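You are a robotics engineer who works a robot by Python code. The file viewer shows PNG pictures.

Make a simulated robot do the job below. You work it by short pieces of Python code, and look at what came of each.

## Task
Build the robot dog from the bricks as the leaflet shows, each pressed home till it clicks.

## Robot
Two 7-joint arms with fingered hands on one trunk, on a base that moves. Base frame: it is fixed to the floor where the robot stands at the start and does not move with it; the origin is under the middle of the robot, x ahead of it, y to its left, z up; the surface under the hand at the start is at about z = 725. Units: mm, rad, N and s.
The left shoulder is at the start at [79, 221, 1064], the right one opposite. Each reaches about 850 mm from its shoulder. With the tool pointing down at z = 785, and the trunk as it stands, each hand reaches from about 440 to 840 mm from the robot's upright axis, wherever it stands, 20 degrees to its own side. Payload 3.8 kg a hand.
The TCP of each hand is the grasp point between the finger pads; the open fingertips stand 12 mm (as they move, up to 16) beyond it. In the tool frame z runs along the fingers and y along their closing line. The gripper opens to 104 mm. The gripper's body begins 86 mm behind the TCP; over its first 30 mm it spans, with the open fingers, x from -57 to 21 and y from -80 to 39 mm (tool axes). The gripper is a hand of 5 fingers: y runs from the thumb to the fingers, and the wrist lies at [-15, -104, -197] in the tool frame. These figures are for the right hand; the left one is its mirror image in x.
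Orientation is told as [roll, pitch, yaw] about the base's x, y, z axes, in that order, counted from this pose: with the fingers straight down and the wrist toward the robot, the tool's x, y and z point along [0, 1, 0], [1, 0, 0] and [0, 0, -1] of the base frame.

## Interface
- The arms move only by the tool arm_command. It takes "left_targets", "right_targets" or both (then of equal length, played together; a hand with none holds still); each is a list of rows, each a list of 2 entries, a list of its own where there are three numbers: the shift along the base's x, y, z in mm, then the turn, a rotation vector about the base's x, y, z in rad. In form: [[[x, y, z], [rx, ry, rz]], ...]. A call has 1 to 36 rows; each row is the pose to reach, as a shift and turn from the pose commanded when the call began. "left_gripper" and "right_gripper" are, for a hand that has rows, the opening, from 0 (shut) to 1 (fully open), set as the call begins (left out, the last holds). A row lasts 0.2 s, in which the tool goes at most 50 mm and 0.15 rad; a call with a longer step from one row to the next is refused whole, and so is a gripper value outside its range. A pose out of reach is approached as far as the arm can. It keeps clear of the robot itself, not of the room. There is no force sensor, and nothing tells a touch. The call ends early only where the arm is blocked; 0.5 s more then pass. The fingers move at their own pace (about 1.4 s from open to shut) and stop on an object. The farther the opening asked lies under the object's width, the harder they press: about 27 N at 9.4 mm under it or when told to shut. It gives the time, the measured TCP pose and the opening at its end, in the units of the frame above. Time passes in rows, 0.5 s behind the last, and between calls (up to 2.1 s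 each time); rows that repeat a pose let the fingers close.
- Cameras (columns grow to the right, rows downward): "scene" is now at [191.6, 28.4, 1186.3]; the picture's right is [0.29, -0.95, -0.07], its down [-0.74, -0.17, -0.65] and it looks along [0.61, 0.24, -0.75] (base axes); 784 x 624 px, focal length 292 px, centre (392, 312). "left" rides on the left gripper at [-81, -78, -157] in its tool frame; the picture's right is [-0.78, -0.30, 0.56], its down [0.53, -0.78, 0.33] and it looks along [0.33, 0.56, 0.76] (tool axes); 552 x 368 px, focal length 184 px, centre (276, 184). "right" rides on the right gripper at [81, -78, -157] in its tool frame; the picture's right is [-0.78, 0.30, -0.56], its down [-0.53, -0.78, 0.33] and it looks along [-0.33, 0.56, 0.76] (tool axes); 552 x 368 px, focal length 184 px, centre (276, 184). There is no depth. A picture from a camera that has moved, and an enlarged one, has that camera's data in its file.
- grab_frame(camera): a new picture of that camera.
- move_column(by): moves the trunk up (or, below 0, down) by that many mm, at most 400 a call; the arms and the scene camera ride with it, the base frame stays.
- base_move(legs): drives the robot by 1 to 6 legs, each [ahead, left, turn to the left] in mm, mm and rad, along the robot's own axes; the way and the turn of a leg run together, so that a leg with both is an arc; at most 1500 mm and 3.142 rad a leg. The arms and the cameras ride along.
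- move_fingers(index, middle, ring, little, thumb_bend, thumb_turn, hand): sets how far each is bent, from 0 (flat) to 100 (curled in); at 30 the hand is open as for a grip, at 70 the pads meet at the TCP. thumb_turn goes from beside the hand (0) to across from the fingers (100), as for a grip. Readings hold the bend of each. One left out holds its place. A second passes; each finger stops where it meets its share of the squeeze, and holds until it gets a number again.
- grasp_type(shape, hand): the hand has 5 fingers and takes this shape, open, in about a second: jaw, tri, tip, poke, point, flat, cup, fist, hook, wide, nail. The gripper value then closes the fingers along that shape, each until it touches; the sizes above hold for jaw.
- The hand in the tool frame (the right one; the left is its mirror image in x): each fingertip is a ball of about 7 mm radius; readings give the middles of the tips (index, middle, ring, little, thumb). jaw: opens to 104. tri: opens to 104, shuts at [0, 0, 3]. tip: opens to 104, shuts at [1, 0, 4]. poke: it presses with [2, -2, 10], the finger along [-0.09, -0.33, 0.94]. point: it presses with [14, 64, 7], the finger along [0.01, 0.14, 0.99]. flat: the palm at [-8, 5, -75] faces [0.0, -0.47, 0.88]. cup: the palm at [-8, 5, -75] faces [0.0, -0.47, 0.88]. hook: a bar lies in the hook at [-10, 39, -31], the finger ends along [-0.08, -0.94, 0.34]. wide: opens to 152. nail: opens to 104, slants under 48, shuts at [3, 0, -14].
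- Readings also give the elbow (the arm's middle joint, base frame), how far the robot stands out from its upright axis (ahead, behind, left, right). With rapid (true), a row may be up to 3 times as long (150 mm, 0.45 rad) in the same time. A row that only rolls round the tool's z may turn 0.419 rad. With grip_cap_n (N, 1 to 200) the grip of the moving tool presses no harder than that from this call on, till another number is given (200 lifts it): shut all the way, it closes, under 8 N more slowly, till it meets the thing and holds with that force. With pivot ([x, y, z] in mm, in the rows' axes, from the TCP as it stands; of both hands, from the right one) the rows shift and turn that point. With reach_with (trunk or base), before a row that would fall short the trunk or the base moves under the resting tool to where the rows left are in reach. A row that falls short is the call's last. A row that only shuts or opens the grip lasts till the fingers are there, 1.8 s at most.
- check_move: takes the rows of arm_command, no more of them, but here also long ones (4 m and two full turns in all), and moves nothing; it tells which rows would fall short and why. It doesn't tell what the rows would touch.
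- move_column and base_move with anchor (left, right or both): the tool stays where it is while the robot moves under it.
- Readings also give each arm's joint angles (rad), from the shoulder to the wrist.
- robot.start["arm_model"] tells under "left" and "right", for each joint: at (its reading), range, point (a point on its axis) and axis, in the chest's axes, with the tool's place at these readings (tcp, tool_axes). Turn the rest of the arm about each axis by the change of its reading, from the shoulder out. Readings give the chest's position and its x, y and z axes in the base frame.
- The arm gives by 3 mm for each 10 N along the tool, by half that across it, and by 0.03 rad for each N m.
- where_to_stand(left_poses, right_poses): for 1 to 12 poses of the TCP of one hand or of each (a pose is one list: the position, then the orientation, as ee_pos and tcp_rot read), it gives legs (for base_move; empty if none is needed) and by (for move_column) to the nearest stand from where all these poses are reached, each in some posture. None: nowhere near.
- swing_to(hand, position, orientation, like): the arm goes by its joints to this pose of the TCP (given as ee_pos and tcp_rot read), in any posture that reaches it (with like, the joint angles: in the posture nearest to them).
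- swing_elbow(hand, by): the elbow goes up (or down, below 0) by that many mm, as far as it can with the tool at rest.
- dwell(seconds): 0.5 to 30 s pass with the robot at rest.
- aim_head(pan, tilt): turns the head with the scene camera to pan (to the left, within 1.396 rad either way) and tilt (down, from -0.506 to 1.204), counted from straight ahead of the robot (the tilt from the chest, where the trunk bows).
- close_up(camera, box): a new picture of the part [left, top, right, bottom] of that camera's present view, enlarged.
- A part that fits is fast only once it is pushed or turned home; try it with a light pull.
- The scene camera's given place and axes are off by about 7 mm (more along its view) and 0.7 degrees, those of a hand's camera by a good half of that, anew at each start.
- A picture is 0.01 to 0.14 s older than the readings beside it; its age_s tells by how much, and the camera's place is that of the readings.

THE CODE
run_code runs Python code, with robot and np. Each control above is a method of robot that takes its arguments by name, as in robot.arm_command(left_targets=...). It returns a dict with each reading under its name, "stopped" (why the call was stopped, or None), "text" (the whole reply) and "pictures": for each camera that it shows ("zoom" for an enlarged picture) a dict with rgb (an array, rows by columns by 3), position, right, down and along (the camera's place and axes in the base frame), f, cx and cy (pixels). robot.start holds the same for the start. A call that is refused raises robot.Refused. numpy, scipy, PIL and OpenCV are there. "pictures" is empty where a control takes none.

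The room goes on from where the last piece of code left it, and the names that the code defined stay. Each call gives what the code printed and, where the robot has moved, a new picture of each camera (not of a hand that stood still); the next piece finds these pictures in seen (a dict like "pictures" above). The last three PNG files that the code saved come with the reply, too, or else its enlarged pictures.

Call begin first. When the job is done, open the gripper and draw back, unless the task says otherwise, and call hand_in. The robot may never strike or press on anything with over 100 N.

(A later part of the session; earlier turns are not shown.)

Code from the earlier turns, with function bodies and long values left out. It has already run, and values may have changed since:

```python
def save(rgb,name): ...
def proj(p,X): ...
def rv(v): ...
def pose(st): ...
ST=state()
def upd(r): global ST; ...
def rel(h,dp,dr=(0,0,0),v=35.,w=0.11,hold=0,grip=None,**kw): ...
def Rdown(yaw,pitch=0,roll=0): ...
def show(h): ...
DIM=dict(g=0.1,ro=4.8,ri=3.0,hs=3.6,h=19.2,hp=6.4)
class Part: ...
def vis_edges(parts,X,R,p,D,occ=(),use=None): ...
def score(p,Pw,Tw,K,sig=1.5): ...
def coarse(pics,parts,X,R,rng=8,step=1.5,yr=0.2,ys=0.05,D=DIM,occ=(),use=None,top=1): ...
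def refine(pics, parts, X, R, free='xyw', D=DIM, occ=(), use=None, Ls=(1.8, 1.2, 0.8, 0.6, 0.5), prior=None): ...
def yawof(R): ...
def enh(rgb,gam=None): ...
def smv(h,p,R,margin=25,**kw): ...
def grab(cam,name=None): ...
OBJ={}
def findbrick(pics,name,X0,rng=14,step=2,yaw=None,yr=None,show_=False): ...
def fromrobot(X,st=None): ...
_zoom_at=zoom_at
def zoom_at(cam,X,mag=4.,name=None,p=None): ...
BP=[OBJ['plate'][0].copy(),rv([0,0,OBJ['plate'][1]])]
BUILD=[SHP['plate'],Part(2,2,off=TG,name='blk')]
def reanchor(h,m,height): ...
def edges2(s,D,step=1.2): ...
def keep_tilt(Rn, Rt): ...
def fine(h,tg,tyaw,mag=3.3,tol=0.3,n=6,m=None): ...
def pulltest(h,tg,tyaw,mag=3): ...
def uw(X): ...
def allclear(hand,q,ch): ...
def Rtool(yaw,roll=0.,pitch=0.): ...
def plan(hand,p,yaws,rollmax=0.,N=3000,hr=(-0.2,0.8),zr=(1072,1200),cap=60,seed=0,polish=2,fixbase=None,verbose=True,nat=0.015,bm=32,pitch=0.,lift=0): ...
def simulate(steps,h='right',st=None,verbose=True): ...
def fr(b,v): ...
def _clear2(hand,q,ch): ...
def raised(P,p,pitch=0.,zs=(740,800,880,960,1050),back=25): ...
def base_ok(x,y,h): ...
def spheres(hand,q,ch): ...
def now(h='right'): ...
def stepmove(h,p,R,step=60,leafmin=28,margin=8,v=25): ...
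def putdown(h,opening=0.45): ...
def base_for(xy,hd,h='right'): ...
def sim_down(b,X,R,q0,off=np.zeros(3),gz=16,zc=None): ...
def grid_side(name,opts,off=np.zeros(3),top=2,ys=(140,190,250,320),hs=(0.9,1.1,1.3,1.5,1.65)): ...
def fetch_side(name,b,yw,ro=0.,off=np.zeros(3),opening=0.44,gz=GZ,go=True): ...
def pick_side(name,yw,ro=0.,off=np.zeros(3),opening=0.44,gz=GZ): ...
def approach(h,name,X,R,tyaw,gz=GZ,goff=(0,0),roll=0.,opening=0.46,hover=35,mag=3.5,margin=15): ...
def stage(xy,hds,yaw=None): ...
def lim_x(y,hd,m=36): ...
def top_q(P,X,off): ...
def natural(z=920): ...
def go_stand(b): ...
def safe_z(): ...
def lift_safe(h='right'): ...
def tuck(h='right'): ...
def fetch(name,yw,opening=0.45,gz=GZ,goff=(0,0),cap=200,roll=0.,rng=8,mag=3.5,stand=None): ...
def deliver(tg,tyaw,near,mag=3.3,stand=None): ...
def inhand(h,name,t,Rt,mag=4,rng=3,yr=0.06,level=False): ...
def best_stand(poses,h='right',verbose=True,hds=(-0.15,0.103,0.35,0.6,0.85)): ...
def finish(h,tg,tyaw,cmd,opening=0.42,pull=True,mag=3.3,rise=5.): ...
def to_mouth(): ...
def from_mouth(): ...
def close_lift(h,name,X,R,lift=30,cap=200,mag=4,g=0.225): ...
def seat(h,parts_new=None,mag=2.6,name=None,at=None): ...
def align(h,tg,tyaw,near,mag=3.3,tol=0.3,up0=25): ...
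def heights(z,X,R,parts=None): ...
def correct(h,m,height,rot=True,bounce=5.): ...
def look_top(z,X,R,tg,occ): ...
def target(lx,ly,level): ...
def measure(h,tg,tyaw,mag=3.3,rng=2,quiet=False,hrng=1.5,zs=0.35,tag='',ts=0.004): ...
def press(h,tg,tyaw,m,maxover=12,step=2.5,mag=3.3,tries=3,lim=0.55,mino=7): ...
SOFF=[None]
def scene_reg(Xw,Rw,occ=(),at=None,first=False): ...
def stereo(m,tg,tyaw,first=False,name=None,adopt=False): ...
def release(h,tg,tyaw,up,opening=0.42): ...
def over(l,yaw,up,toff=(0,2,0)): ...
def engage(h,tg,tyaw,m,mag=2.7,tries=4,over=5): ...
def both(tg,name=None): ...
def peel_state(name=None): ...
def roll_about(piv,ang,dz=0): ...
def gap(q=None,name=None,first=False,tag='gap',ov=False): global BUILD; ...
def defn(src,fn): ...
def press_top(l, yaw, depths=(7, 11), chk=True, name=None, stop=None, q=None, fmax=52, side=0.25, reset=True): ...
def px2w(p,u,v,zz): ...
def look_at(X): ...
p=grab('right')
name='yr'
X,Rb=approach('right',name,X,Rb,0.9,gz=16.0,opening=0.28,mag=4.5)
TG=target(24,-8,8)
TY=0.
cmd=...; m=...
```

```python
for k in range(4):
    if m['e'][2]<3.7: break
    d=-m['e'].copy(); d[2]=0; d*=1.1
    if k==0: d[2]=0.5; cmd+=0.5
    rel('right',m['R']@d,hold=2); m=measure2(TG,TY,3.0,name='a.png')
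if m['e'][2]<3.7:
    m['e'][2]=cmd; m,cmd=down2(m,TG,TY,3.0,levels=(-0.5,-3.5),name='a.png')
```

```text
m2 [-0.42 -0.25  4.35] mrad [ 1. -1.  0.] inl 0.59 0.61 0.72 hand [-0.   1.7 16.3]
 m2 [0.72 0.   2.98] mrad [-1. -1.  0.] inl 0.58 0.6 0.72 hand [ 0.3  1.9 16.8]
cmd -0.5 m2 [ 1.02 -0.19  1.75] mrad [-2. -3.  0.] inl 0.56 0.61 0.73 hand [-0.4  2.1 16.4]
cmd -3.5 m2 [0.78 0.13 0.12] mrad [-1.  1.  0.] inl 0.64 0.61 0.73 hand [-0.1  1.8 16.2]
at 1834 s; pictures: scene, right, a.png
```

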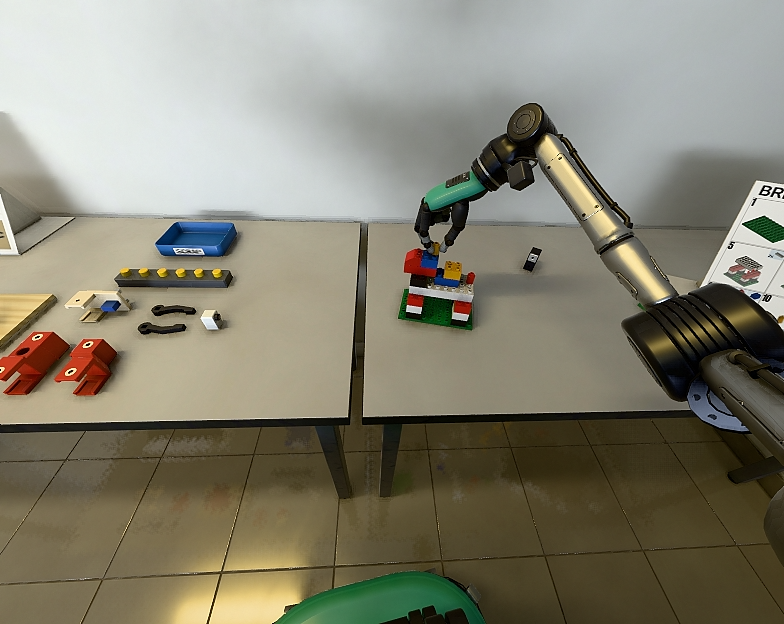

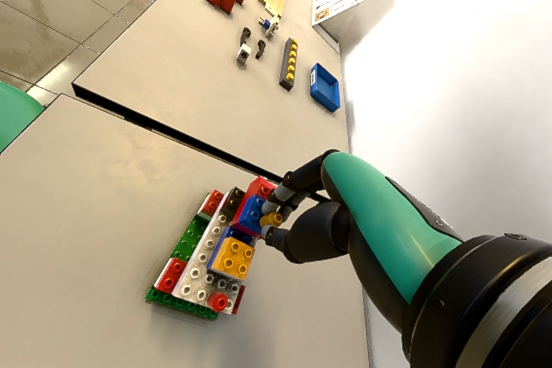

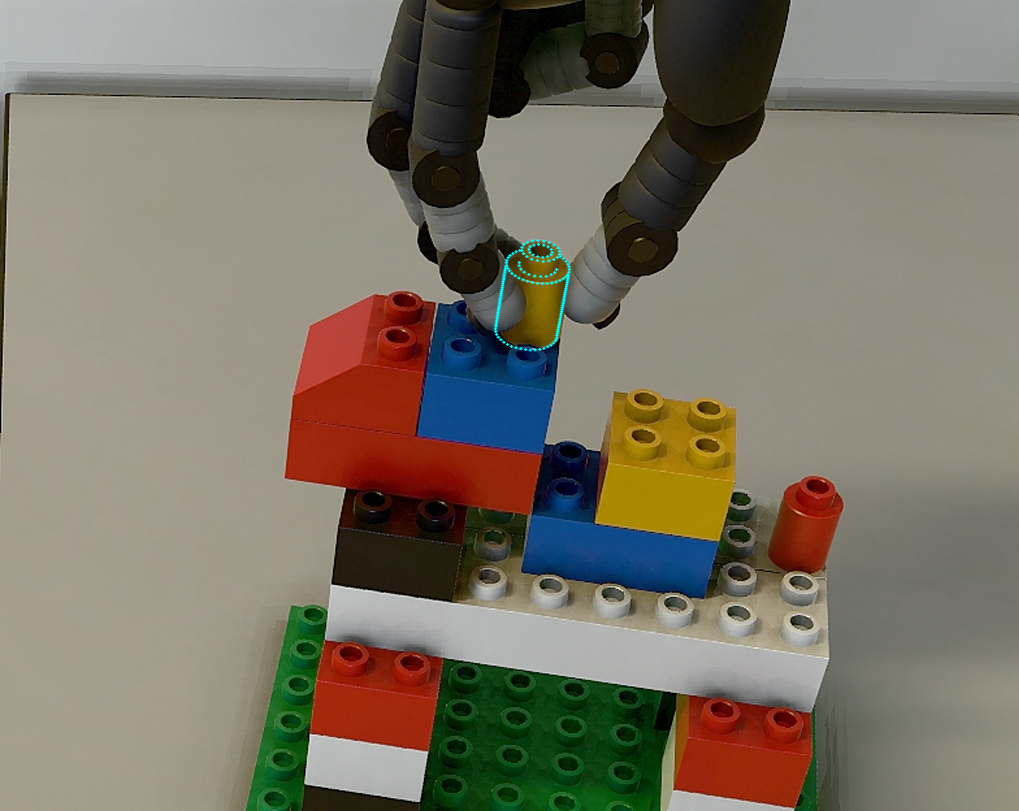

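```python
rel('right',m['R']@[-0.8,0,0],hold=2); m=measure2(TG,TY,3.0)
release('right',TG,TY,2.8,opening=0.18); rel('right',[0,0,12],grip=0.3,grip_cap_n=200,hold=1)
gap2(name='a.png',name2='b.png'); gap2(free='xyzrp'); gap()
```

```text
m2 [0.68 0.11 0.09] mrad [-1. -0.  0.] inl 0.61 0.61 0.74 hand [-0.1  2.  16.1]
gap2 yr [0.1, 0.4, 0.0, 0.5] xy [-0. -0.] inl 0.85 0.59 0.73
gap2 yr [-0.0, 0.4, 0.1, 0.3] xy [-0.17  0.2 ] inl 0.84 0.59 0.73
gap yr ends +x -x +y -y [0.2, 0.4, 0.0, 0.6] inl 0.8 build 0.73
at 1839 s; pictures: scene, right, a.png, b.png
```

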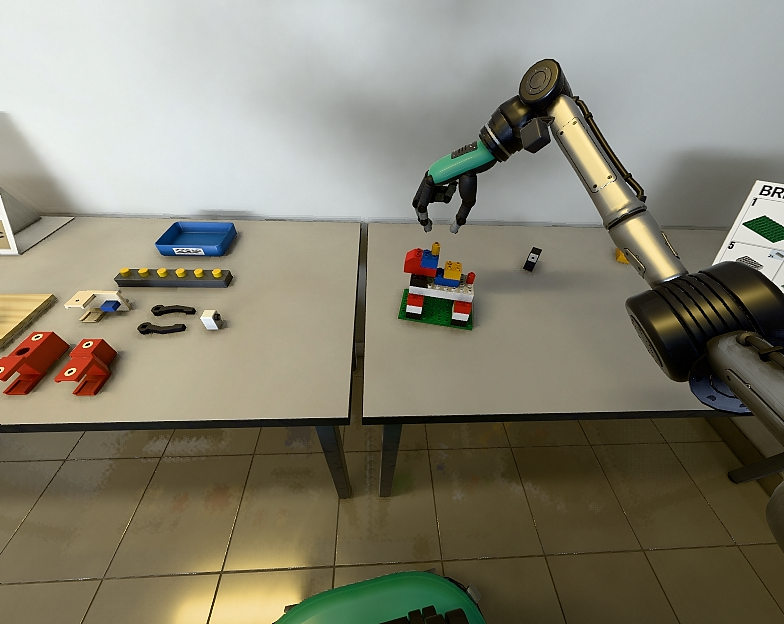

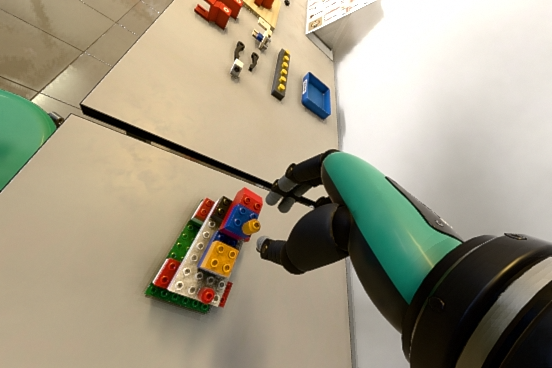

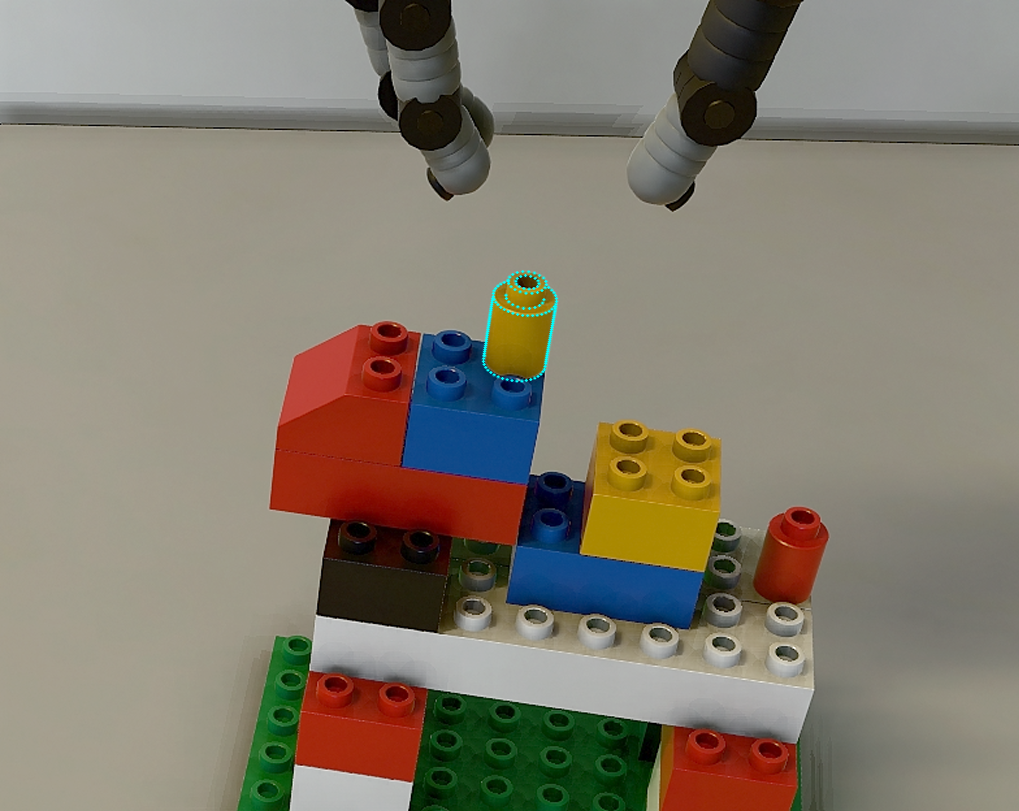

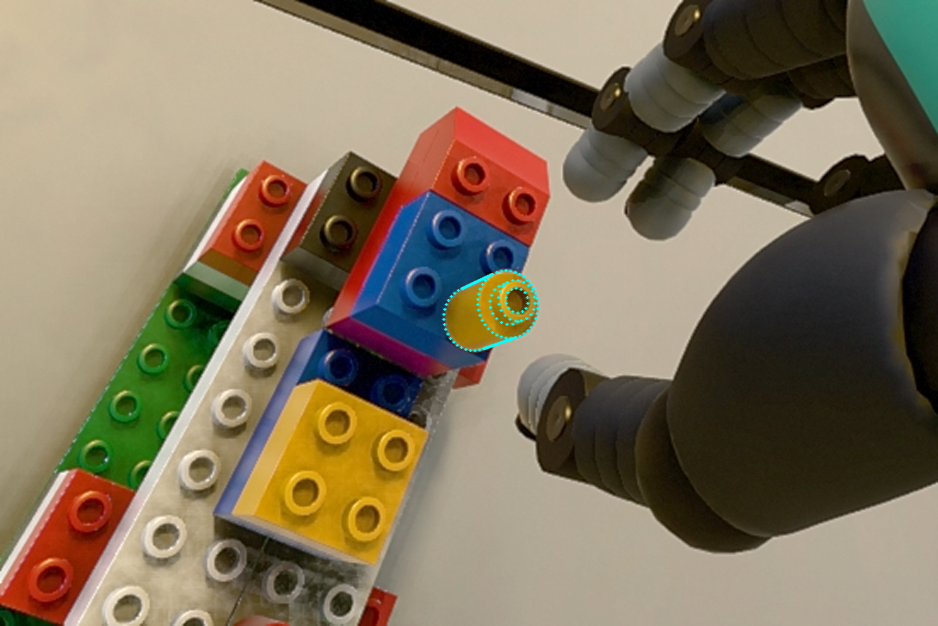

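```python
rel('right',[0,0,0],grip=0.07); zt=TG[2]+19.2+4.4
hh=press_top([23.5,-16.3,zt-0.5],1.45,depths=(3,5),side=0.25,name='c.png')
rel('right',[0,0,22],v=12,hold=1,grip=0.3); gap2(name='a.png'); gap2(free='xyzrp'); gap()
```

```text
press [ 24. -16.] over 3 ~12 N tool y -0.9 tips [9.5, 3.5] [10.5, 4.1] gap yr ends +x -x +y -y [-0.1, -0.4, -0.2, -0.4] inl 0.65 build 0.73
 press [ 24. -16.] over 5 ~18 N tool y -1.1 tips [9.5, 3.5] [10.5, 4.1] gap yr ends +x -x +y -y [-0.2, -0.6, -0.1, -0.7] inl 0.68 build 0.73
   slid [ 0.1 -0.2  0.5] 0.54
gap2 yr [0.1, -0.2, -0.1, 0.0] xy [ 0. -0.] inl 0.79 0.57 0.73
gap2 yr [-0.1, -0.1, -0.1, -0.1] xy [-0.2   0.14] inl 0.8 0.57 0.73
gap yr ends +x -x +y -y [0.1, -0.2, -0.2, -0.0] inl 0.8 build 0.74
at 1850 s; pictures: scene, right, c.png, a.png
```

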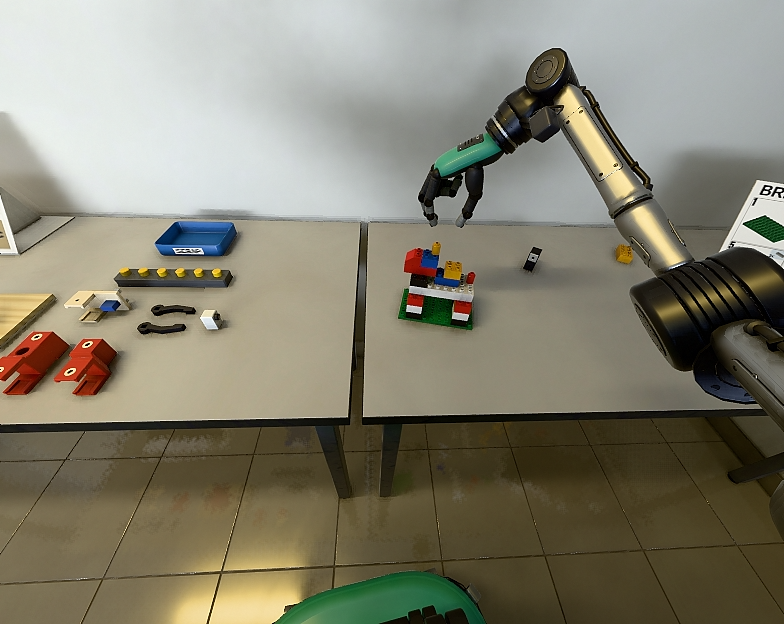

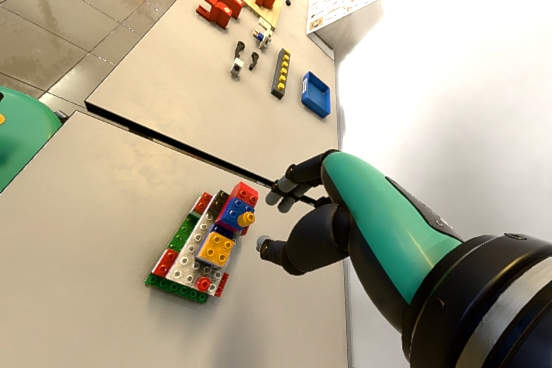

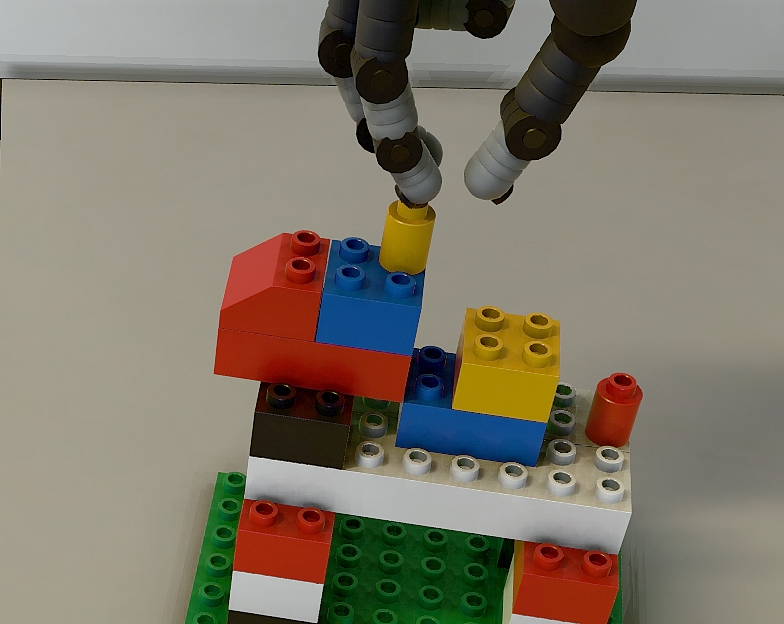

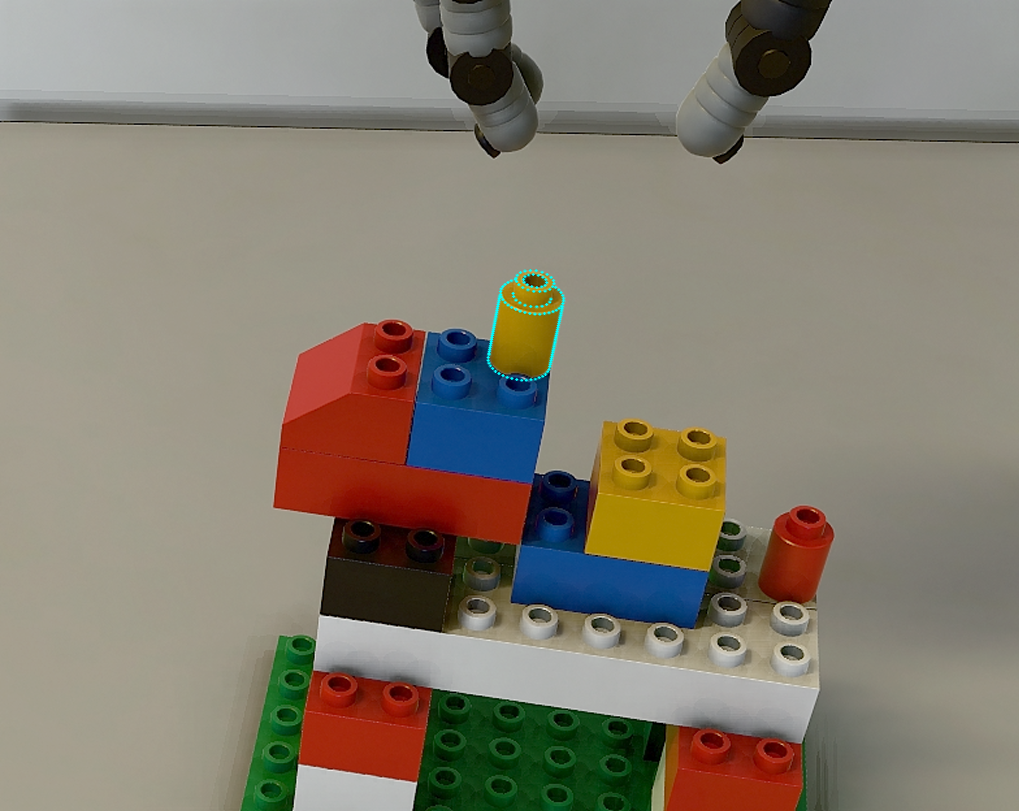

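```python
lift_safe(); rel('right',[0,0,0],grip=1.0)
views=[]
def reg(z,X,R,rng=10):
    X,R=coarse([z],BUILD,X,R,rng=rng,step=1.5,yr=0.02,ys=0.02); X,R,i=refine([z],BUILD,X,R,'xyzrpw',Ls=(3,2,1.5,1,.7,.5,.5))
    z2=dict(z); z2['position']=R.T@(z['position']-X)
    for k in('right','down','along'): z2[k]=R.T@z[k]
    print('reg',X,round(yawof(R),3),i); return z2
def scene_view(nm):
    zs=_zoom_at('scene',BP[0]+[0,0,78],5.0); views.append(reg(zs,BP[0]+SOFF[0][0],SOFF[0][1]@rv([0,0,yawof(BP[1])]),rng=14)); save(enh(zs['rgb'],0.7),nm)
smv('right',fromrobot([540,-230,safe_z()]),Rdown(pose(ST)[2]+0.35))
scene_view('a.png')
go_stand((-190,800,0.35)); scene_view('b.png')
show('right')
```

```text
reg [ 435.14 1044.69  731.27] 1.453 {'n': 5007, 'inl': 0.68, 'rms': 0.15}
base [-193.    797.1     0.35] {'rbuild': (59, 'fing'), 'base': (78, ''), 'rtable': (154, 'elbow'), 'rleaf': (270, 'palm')}
reg [ 435.73 1045.29  730.77] 1.453 {'n': 5238, 'inl': 0.67, 'rms': 0.14}
right [397.5, 770.2, 959.0] [0.003, 0.001, 0.702] w 97.8 q [1.162, 0.969, -0.497, 2.005, 1.162, -1.567, 0.367] elb [185.3, 454.4, 976.4]
at 1861 s; pictures: scene, right, left, a.png, b.png
```

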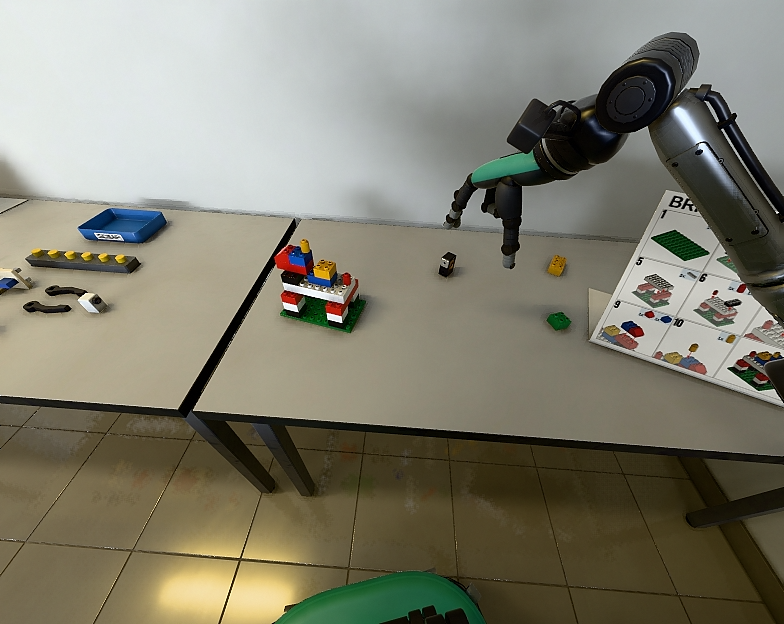

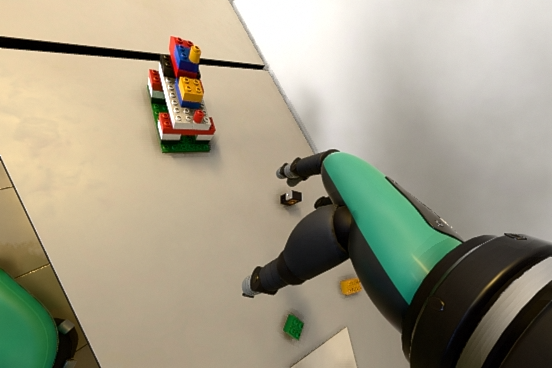

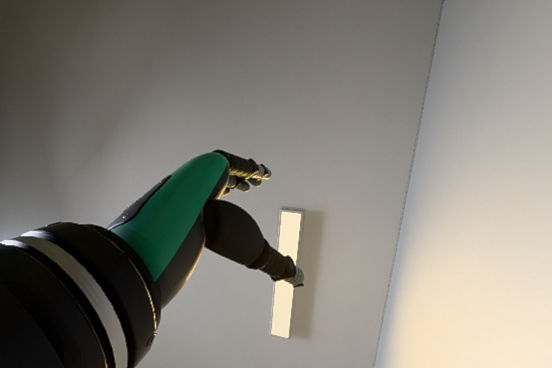

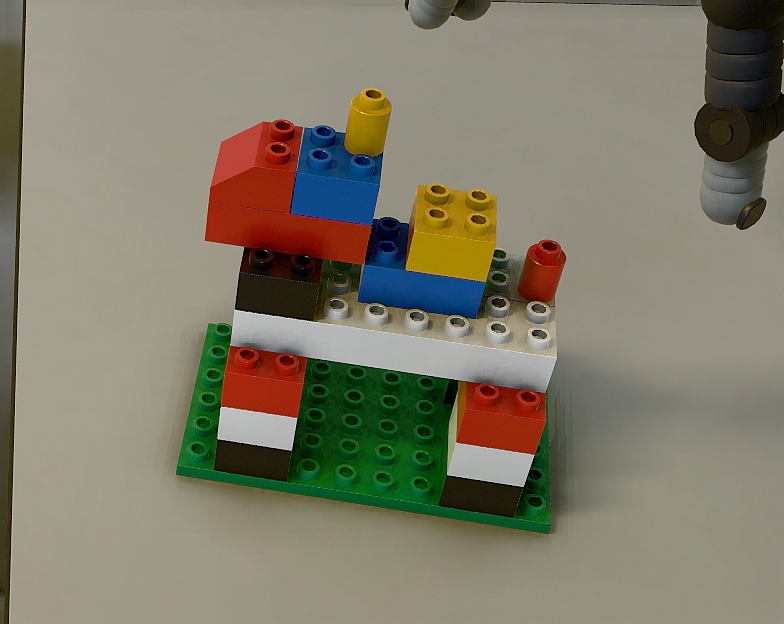

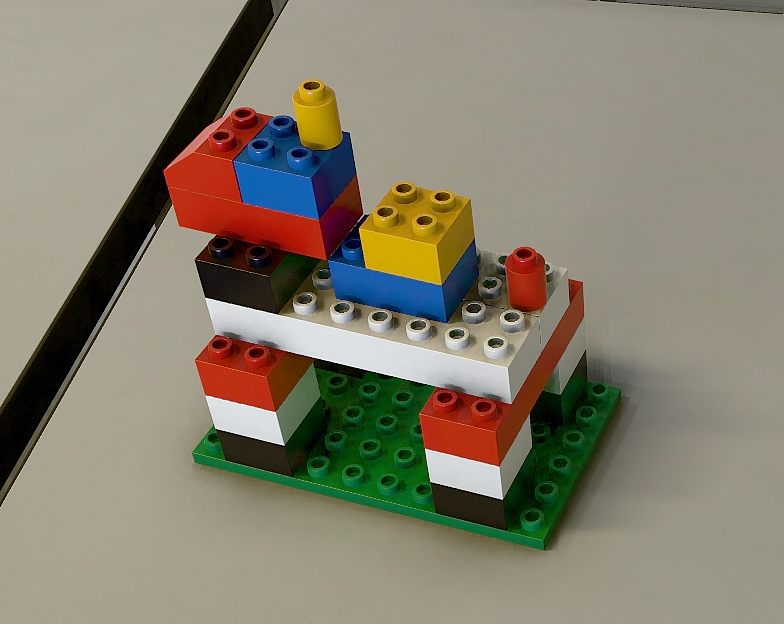

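```python
I3=np.eye(3)
for q in BUILD[1:]:
    qq=[Part(q.nx,q.ny,q.kind)]; others=[o for o in BUILD if o is not q]; best=None
    for h0 in (0,1.0):
        X1,R1,ib=refine(views,qq,q.off+[0,0,h0],rv([0,0,q.yaw]),'zrp',prior=dict(r=0.05,p=0.05),Ls=(1.2,.8,.5,.5),occ=[(others,np.zeros(3),I3)])
        if best is None or ib['inl']>best[2]['inl']: best=(X1,R1,ib)
    X1,R1,ib=best; a,b_=max(8*q.nx-8,8),max(8*q.ny-8,8)
    print('%-7s'%q.name,np.round(q.off),[round(float((X1+R1@[u,v,0]-q.off)[2]),1) for u,v in ((a,0),(-a,0),(0,b_),(0,-b_))],ib['n'],ib['inl'])
for nm in ('grn','y24'):
    old=OBJ[nm]; z=zoom_at('right',old[0]+[0,0,10],5); z.pop('mask',None); X,R,i=findbrick([z],nm,old[0],rng=14,yaw=old[1],yr=0.2); print(nm,old,X,round(yawof(R),2),i)
p=grab('scene'); print('leaflet corners predicted px',proj(p,np.array([[599,434,987],[460,483,724.]])))
print(show('left'))
```

```text
blk     [-48.  32.   6.] [1.1, 1.1, 1.1, 1.1] 79 0.72
blkL    [48. 32.  6.] [0.9, 0.8, 0.8, 0.9] 69 0.87
Traceback (most recent call last):
  File "code203", line 5, in <module>
    X1,R1,ib=refine(views,qq,q.off+[0,0,h0],rv([0,0,q.yaw]),'zrp',prior=dict(r=0.05,p=0.05),Ls=(1.2,.8,.5,.5),occ=[(others,np.zeros(3),I3)])
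             ~~~~~~^^^^^^^^^^^^^^^^^^^^^^^^^^^^^^^^^^^^^^^^^^^^^^^^^^^^^^^^^^^^^^^^^^^^^^^^^^^^^^^^^^^^^^^^^^^^^^^^^^^^^^^^^^^^^^^^^^^^^^^^^
  File "code15", line 141, in refine
    W=np.concatenate([m[4] for m in M]); v=np.zeros(len(idx)); r0=raw(v)
ValueError: need at least one array to concatenate
at 1861 s; pictures: none, as the robot has not moved
```

```python
def partfit(views):
  for q in BUILD[1:]:
    qq=[Part(q.nx,q.ny,q.kind)]; others=[o for o in BUILD if o is not q]; out=[]; oc=[(others,np.zeros(3),I3)]
    for v in views:
        sc=[]; hs=np.arange(-1,3.3,0.1)
        P,T,K=vis_edges(qq,q.off,rv([0,0,q.yaw]),v,DIM,occ=oc); Rq=rv([0,0,q.yaw])
        if len(P)<15: out.append(None); continue
        sc=[score(v,P@Rq.T+q.off+[0,0,h],T@Rq.T,K,0.7) for h in hs]; k=int(np.argmax(sc)); out.append((round(float(hs[k]),1),len(P),round(float(sc[k]),2),round(float(sc[10]),2)))
    print('%-7s'%q.name,np.round(q.off),out)
partfit(views)
Xs=BP[0]+[3,0,7]; Rs=rv([0,0,yawof(BP[1])])
a=_zoom_at('scene',Xs+Rs@[-48,40,28],12)['rgb']; b_=_zoom_at('scene',Xs+Rs@[48,40,28],12)['rgb']
save(enh(a,0.55),'a.png'); save(enh(b_,0.55),'b.png')
```

```text
blk     [-48.  32.   6.] [(1.0, 39, 0.49, 0.45), (0.2, 41, 0.53, 0.51)]
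blkL    [48. 32.  6.] [(0.4, 28, 0.52, 0.45), (0.5, 42, 0.49, 0.43)]
blkA    [ 48. -32.   6.] [None, None]
blkB    [-48. -32.   6.] [None, (0.6, 27, 0.64, 0.61)]
w22b    [ 48. -32.  26.] [None, None]
w22a    [-48. -32.  26.] [None, (0.4, 26, 0.61, 0.57)]
w22d    [48. 32. 26.] [(-0.1, 28, 0.52, 0.51), (0.6, 42, 0.62, 0.59)]
w22c    [-48.  32.  26.] [(0.3, 39, 0.54, 0.51), (0.7, 41, 0.51, 0.48)]
red26b  [48.  0. 45.] [(-0.9, 166, 0.53, 0.44), (-0.8, 165, 0.54, 0.44)]
red26a  [-48.   0.  45.] [(-0.7, 171, 0.55, 0.46), (-0.9, 221, 0.55, 0.49)]
w28a    [ 0. 16. 64.] [(0.6, 593, 0.47, 0.44), (-0.4, 575, 0.5, 0.47)]
w28b    [  0. -16.  64.] [(-0.0, 81, 0.43, 0.43), (0.1, 133, 0.43, 0.42)]
blk24   [48.  0. 84.] [(0.2, 166, 0.45, 0.44), (-0.8, 162, 0.49, 0.43)]
rr      [-56.  -8.  84.] [(0.7, 136, 0.54, 0.53), (0.3, 136, 0.49, 0.48)]
blue23  [-8.  0. 84.] [(-0.2, 135, 0.45, 0.41), (-0.9, 85, 0.46, 0.41)]
y22     [-16.   0. 103.] [(-0.4, 308, 0.55, 0.53), (-0.4, 309, 0.52, 0.5)]
red24   [ 48.   0. 103.] [(1.2, 52, 0.54, 0.49), (-0.5, 65, 0.52, 0.42)]
blue22  [ 32.   0. 122.] [(-0.5, 194, 0.44, 0.41), (-0.6, 207, 0.46, 0.42)]
slope   [ 64.   0. 122.] [(0.8, 184, 0.61, 0.58), (0.3, 176, 0.56, 0.53)]
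yr      [ 24.  -8. 141.] [(0.4, 135, 0.6, 0.59), (0.3, 135, 0.53, 0.52)]
at 1861 s; pictures: a.png, b.png
```

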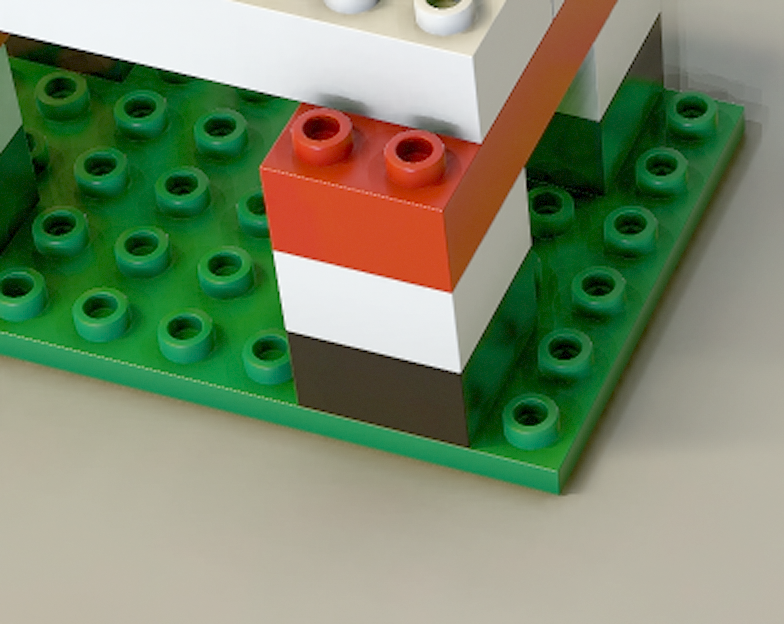

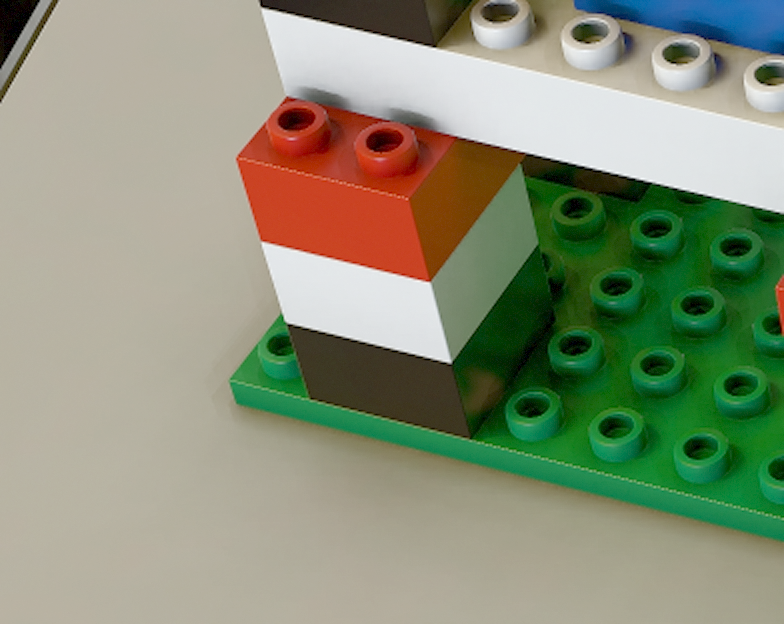

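```python
for q in BUILD[1:]:
    qq=[Part(q.nx,q.ny,q.kind)]; others=[o for o in BUILD if o is not q]; out=[]
    for h0 in (0,0.8):
        try:
            X1,R1,ib=refine(views,qq,q.off+[0,0,h0],rv([0,0,q.yaw]),'zrp',prior=dict(r=0.05,p=0.05),Ls=(1.5,1.2,.8,.5,.5),occ=[(others,np.zeros(3),I3)]); a,b_=max(8*q.nx-8,8),max(8*q.ny-8,8)
            out.append(([round(float((X1+R1@[u,v,0]-q.off)[2]),1) for u,v in ((a,0),(-a,0),(0,b_),(0,-b_))],ib['n'],ib['inl']))
        except Exception as e: out.append('hidden')
    print('%-7s'%q.name,out)
for nm in ('grn','y24'):
    old=OBJ[nm]; z=_zoom_at('scene',old[0]+[0,0,15],6); X,R,i=findbrick([z],nm,old[0]+[0,0,7],rng=14,yaw=old[1],yr=0.2); print(nm,old,X,round(yawof(R),2),i)
p=grab('scene'); print('leaflet corners predicted px',proj(p,np.array([[599,434,987],[460,483,730.]])),'gadget',proj(p,np.array([[630,790,740.]])))
```

```text
blk     [([-0.2, -0.2, -0.3, -0.2], 80, 0.71), ([0.9, 0.8, 0.9, 0.9], 77, 0.74)]
blkL    [([0.3, 0.3, 0.1, 0.5], 74, 0.75), ([-2.8, -2.8, -2.9, -2.6], 136, 0.38)]
blkA    ['hidden', ([0.8, 0.7, 0.7, 0.7], 18, 0.56)]
blkB    [([-6.7, -6.8, -6.7, -6.8], 68, 0.46), ([-3.8, -4.0, -3.9, -3.9], 64, 0.56)]
w22b    ['hidden', 'hidden']
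w22a    [([-0.2, -0.3, -0.2, -0.2], 26, 0.86), ([0.1, 0.0, 0.1, 0.0], 55, 0.71)]
w22d    [([-3.0, -2.9, -3.0, -3.0], 132, 0.45), ([-3.0, -2.9, -3.0, -2.9], 132, 0.45)]
w22c    [([-1.6, -1.5, -1.4, -1.6], 79, 0.95), ([-1.0, -1.0, -0.9, -1.1], 82, 0.95)]
red26b  [([-0.0, 1.6, 0.8, 0.8], 332, 0.81), ([-0.1, 1.3, 0.6, 0.6], 331, 0.81)]
red26a  [([-0.3, 0.0, -0.1, -0.1], 392, 0.81), ([-0.3, -0.0, -0.1, -0.1], 392, 0.81)]
w28a    [([-0.2, -0.1, -0.2, -0.1], 1170, 0.62), ([-0.2, -0.1, -0.2, -0.1], 1170, 0.62)]
w28b    [([-0.0, -0.0, -0.1, -0.0], 213, 0.73), ([-0.0, -0.0, -0.0, -0.0], 213, 0.73)]
blk24   [([-0.2, -1.2, -0.7, -0.8], 324, 0.68), ([-0.3, -1.3, -0.7, -0.8], 324, 0.67)]
rr      [([-0.3, -0.2, -0.3, -0.2], 272, 0.74), ([-0.3, -0.2, -0.3, -0.2], 272, 0.74)]
blue23  [([-0.1, 0.1, 0.1, -0.1], 218, 0.74), ([-0.1, 0.1, 0.1, -0.1], 218, 0.75)]
y22     [([-0.0, 0.0, -0.1, 0.0], 616, 0.82), ([-0.0, 0.0, -0.1, 0.0], 616, 0.82)]
red24   [([0.7, 0.2, 0.3, 0.6], 117, 0.83), ([0.7, 0.2, 0.3, 0.6], 117, 0.84)]
blue22  [([-0.0, -0.2, -0.2, -0.0], 455, 0.78), ([-0.0, -0.2, -0.2, -0.0], 454, 0.78)]
slope   [([0.2, 0.1, 0.2, 0.2], 362, 0.73), ([0.2, 0.1, 0.2, 0.2], 362, 0.72)]
yr      [([-0.0, -0.3, -0.2, -0.1], 269, 0.84), ([-0.0, -0.3, -0.2, -0.1], 270, 0.86)]
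grn (array([501.15, 539.02, 724.  ]), np.float64(0.48480258234686396)) [494.07 533.19 731.  ] 0.49 {'n': 358, 'inl': 0.74, 'rms': 0.13}
y24 (array([708.94, 489.63, 724.  ]), np.float64(-0.41275418682371373)) [712.94 486.08 731.  ] -0.41 {'n': 593, 'inl': 0.74, 'rms': 0.14}
leaflet corners predicted px [[662.3  195.47]
 [584.79 339.55]] gadget [[443.57 269.04]]
at 1861 s; pictures: 3787_zoom.png, 3789_zoom.png
```

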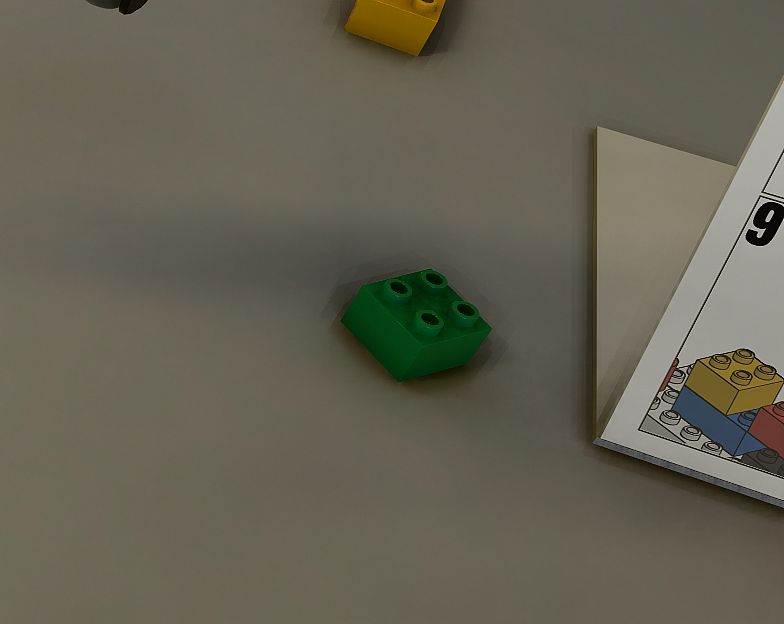

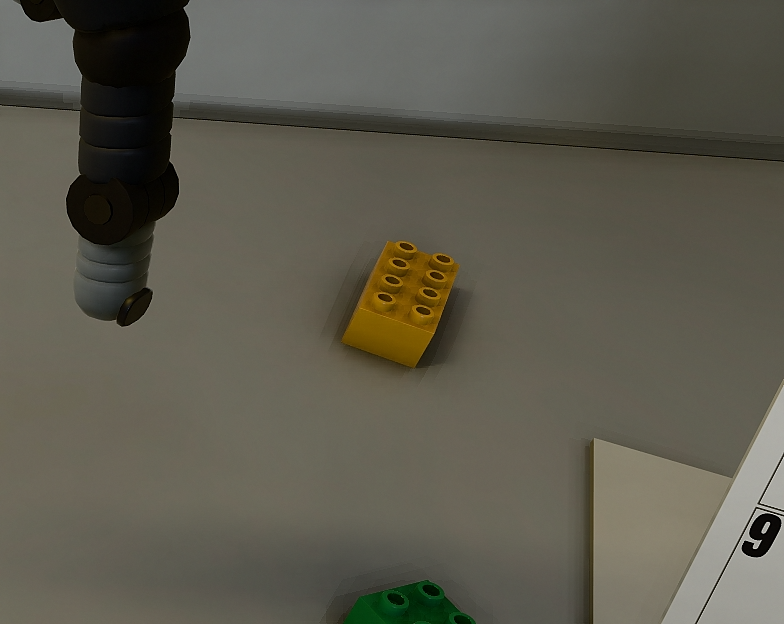

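```python
smv('right',fromrobot([500,-230,950]),Rdown(pose(ST)[2]+0.35)); upd(robot.dwell(seconds=2))
zs=_zoom_at('scene',BP[0]+[0,0,78],5.0); save(enh(zs['rgb'],0.7),'a.png'); show('right'); print(now())
```

```text
right [356.5, 750.6, 950.4] [0.003, -0.001, 0.702] w 97.8 q [1.016, 1.114, -0.394, 2.183, 1.234, -1.518, 0.438] elb [158.6, 415.0, 981.3]
{'build': (189, 'fing'), 'leaf': (293, 'elbow'), 'back': (449, 'palm')}
at 1864 s; pictures: scene, right, a.png
```

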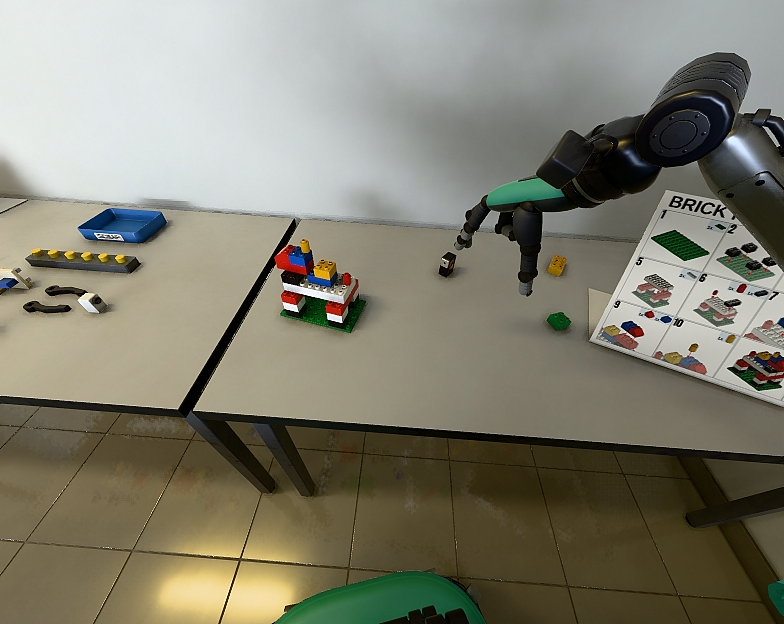

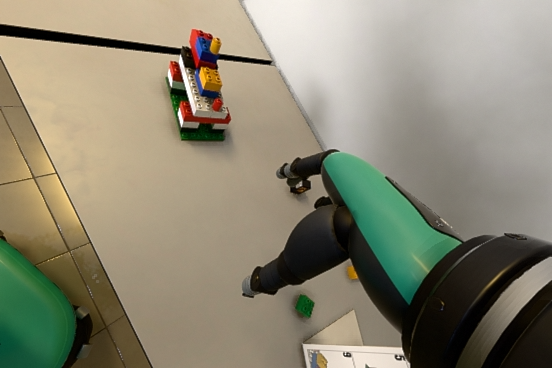

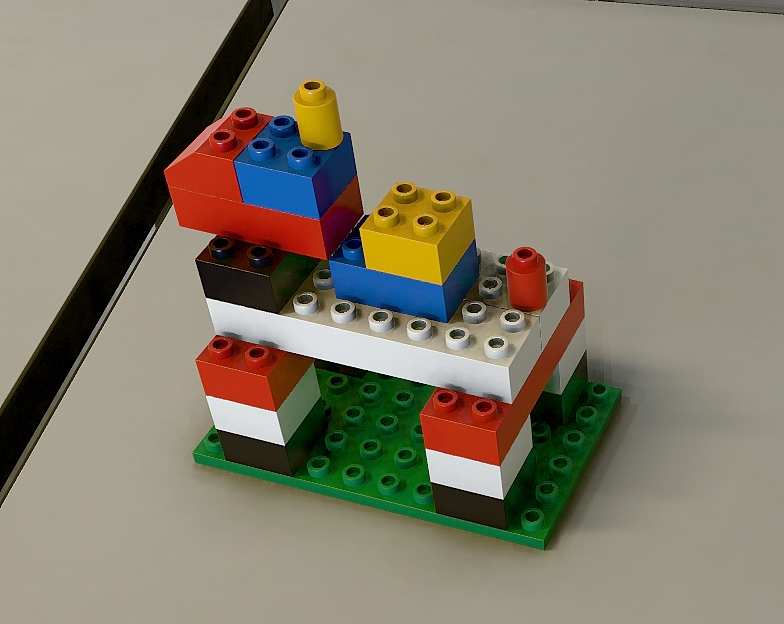

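Request:
hand_in()

```text
Handed in.
```

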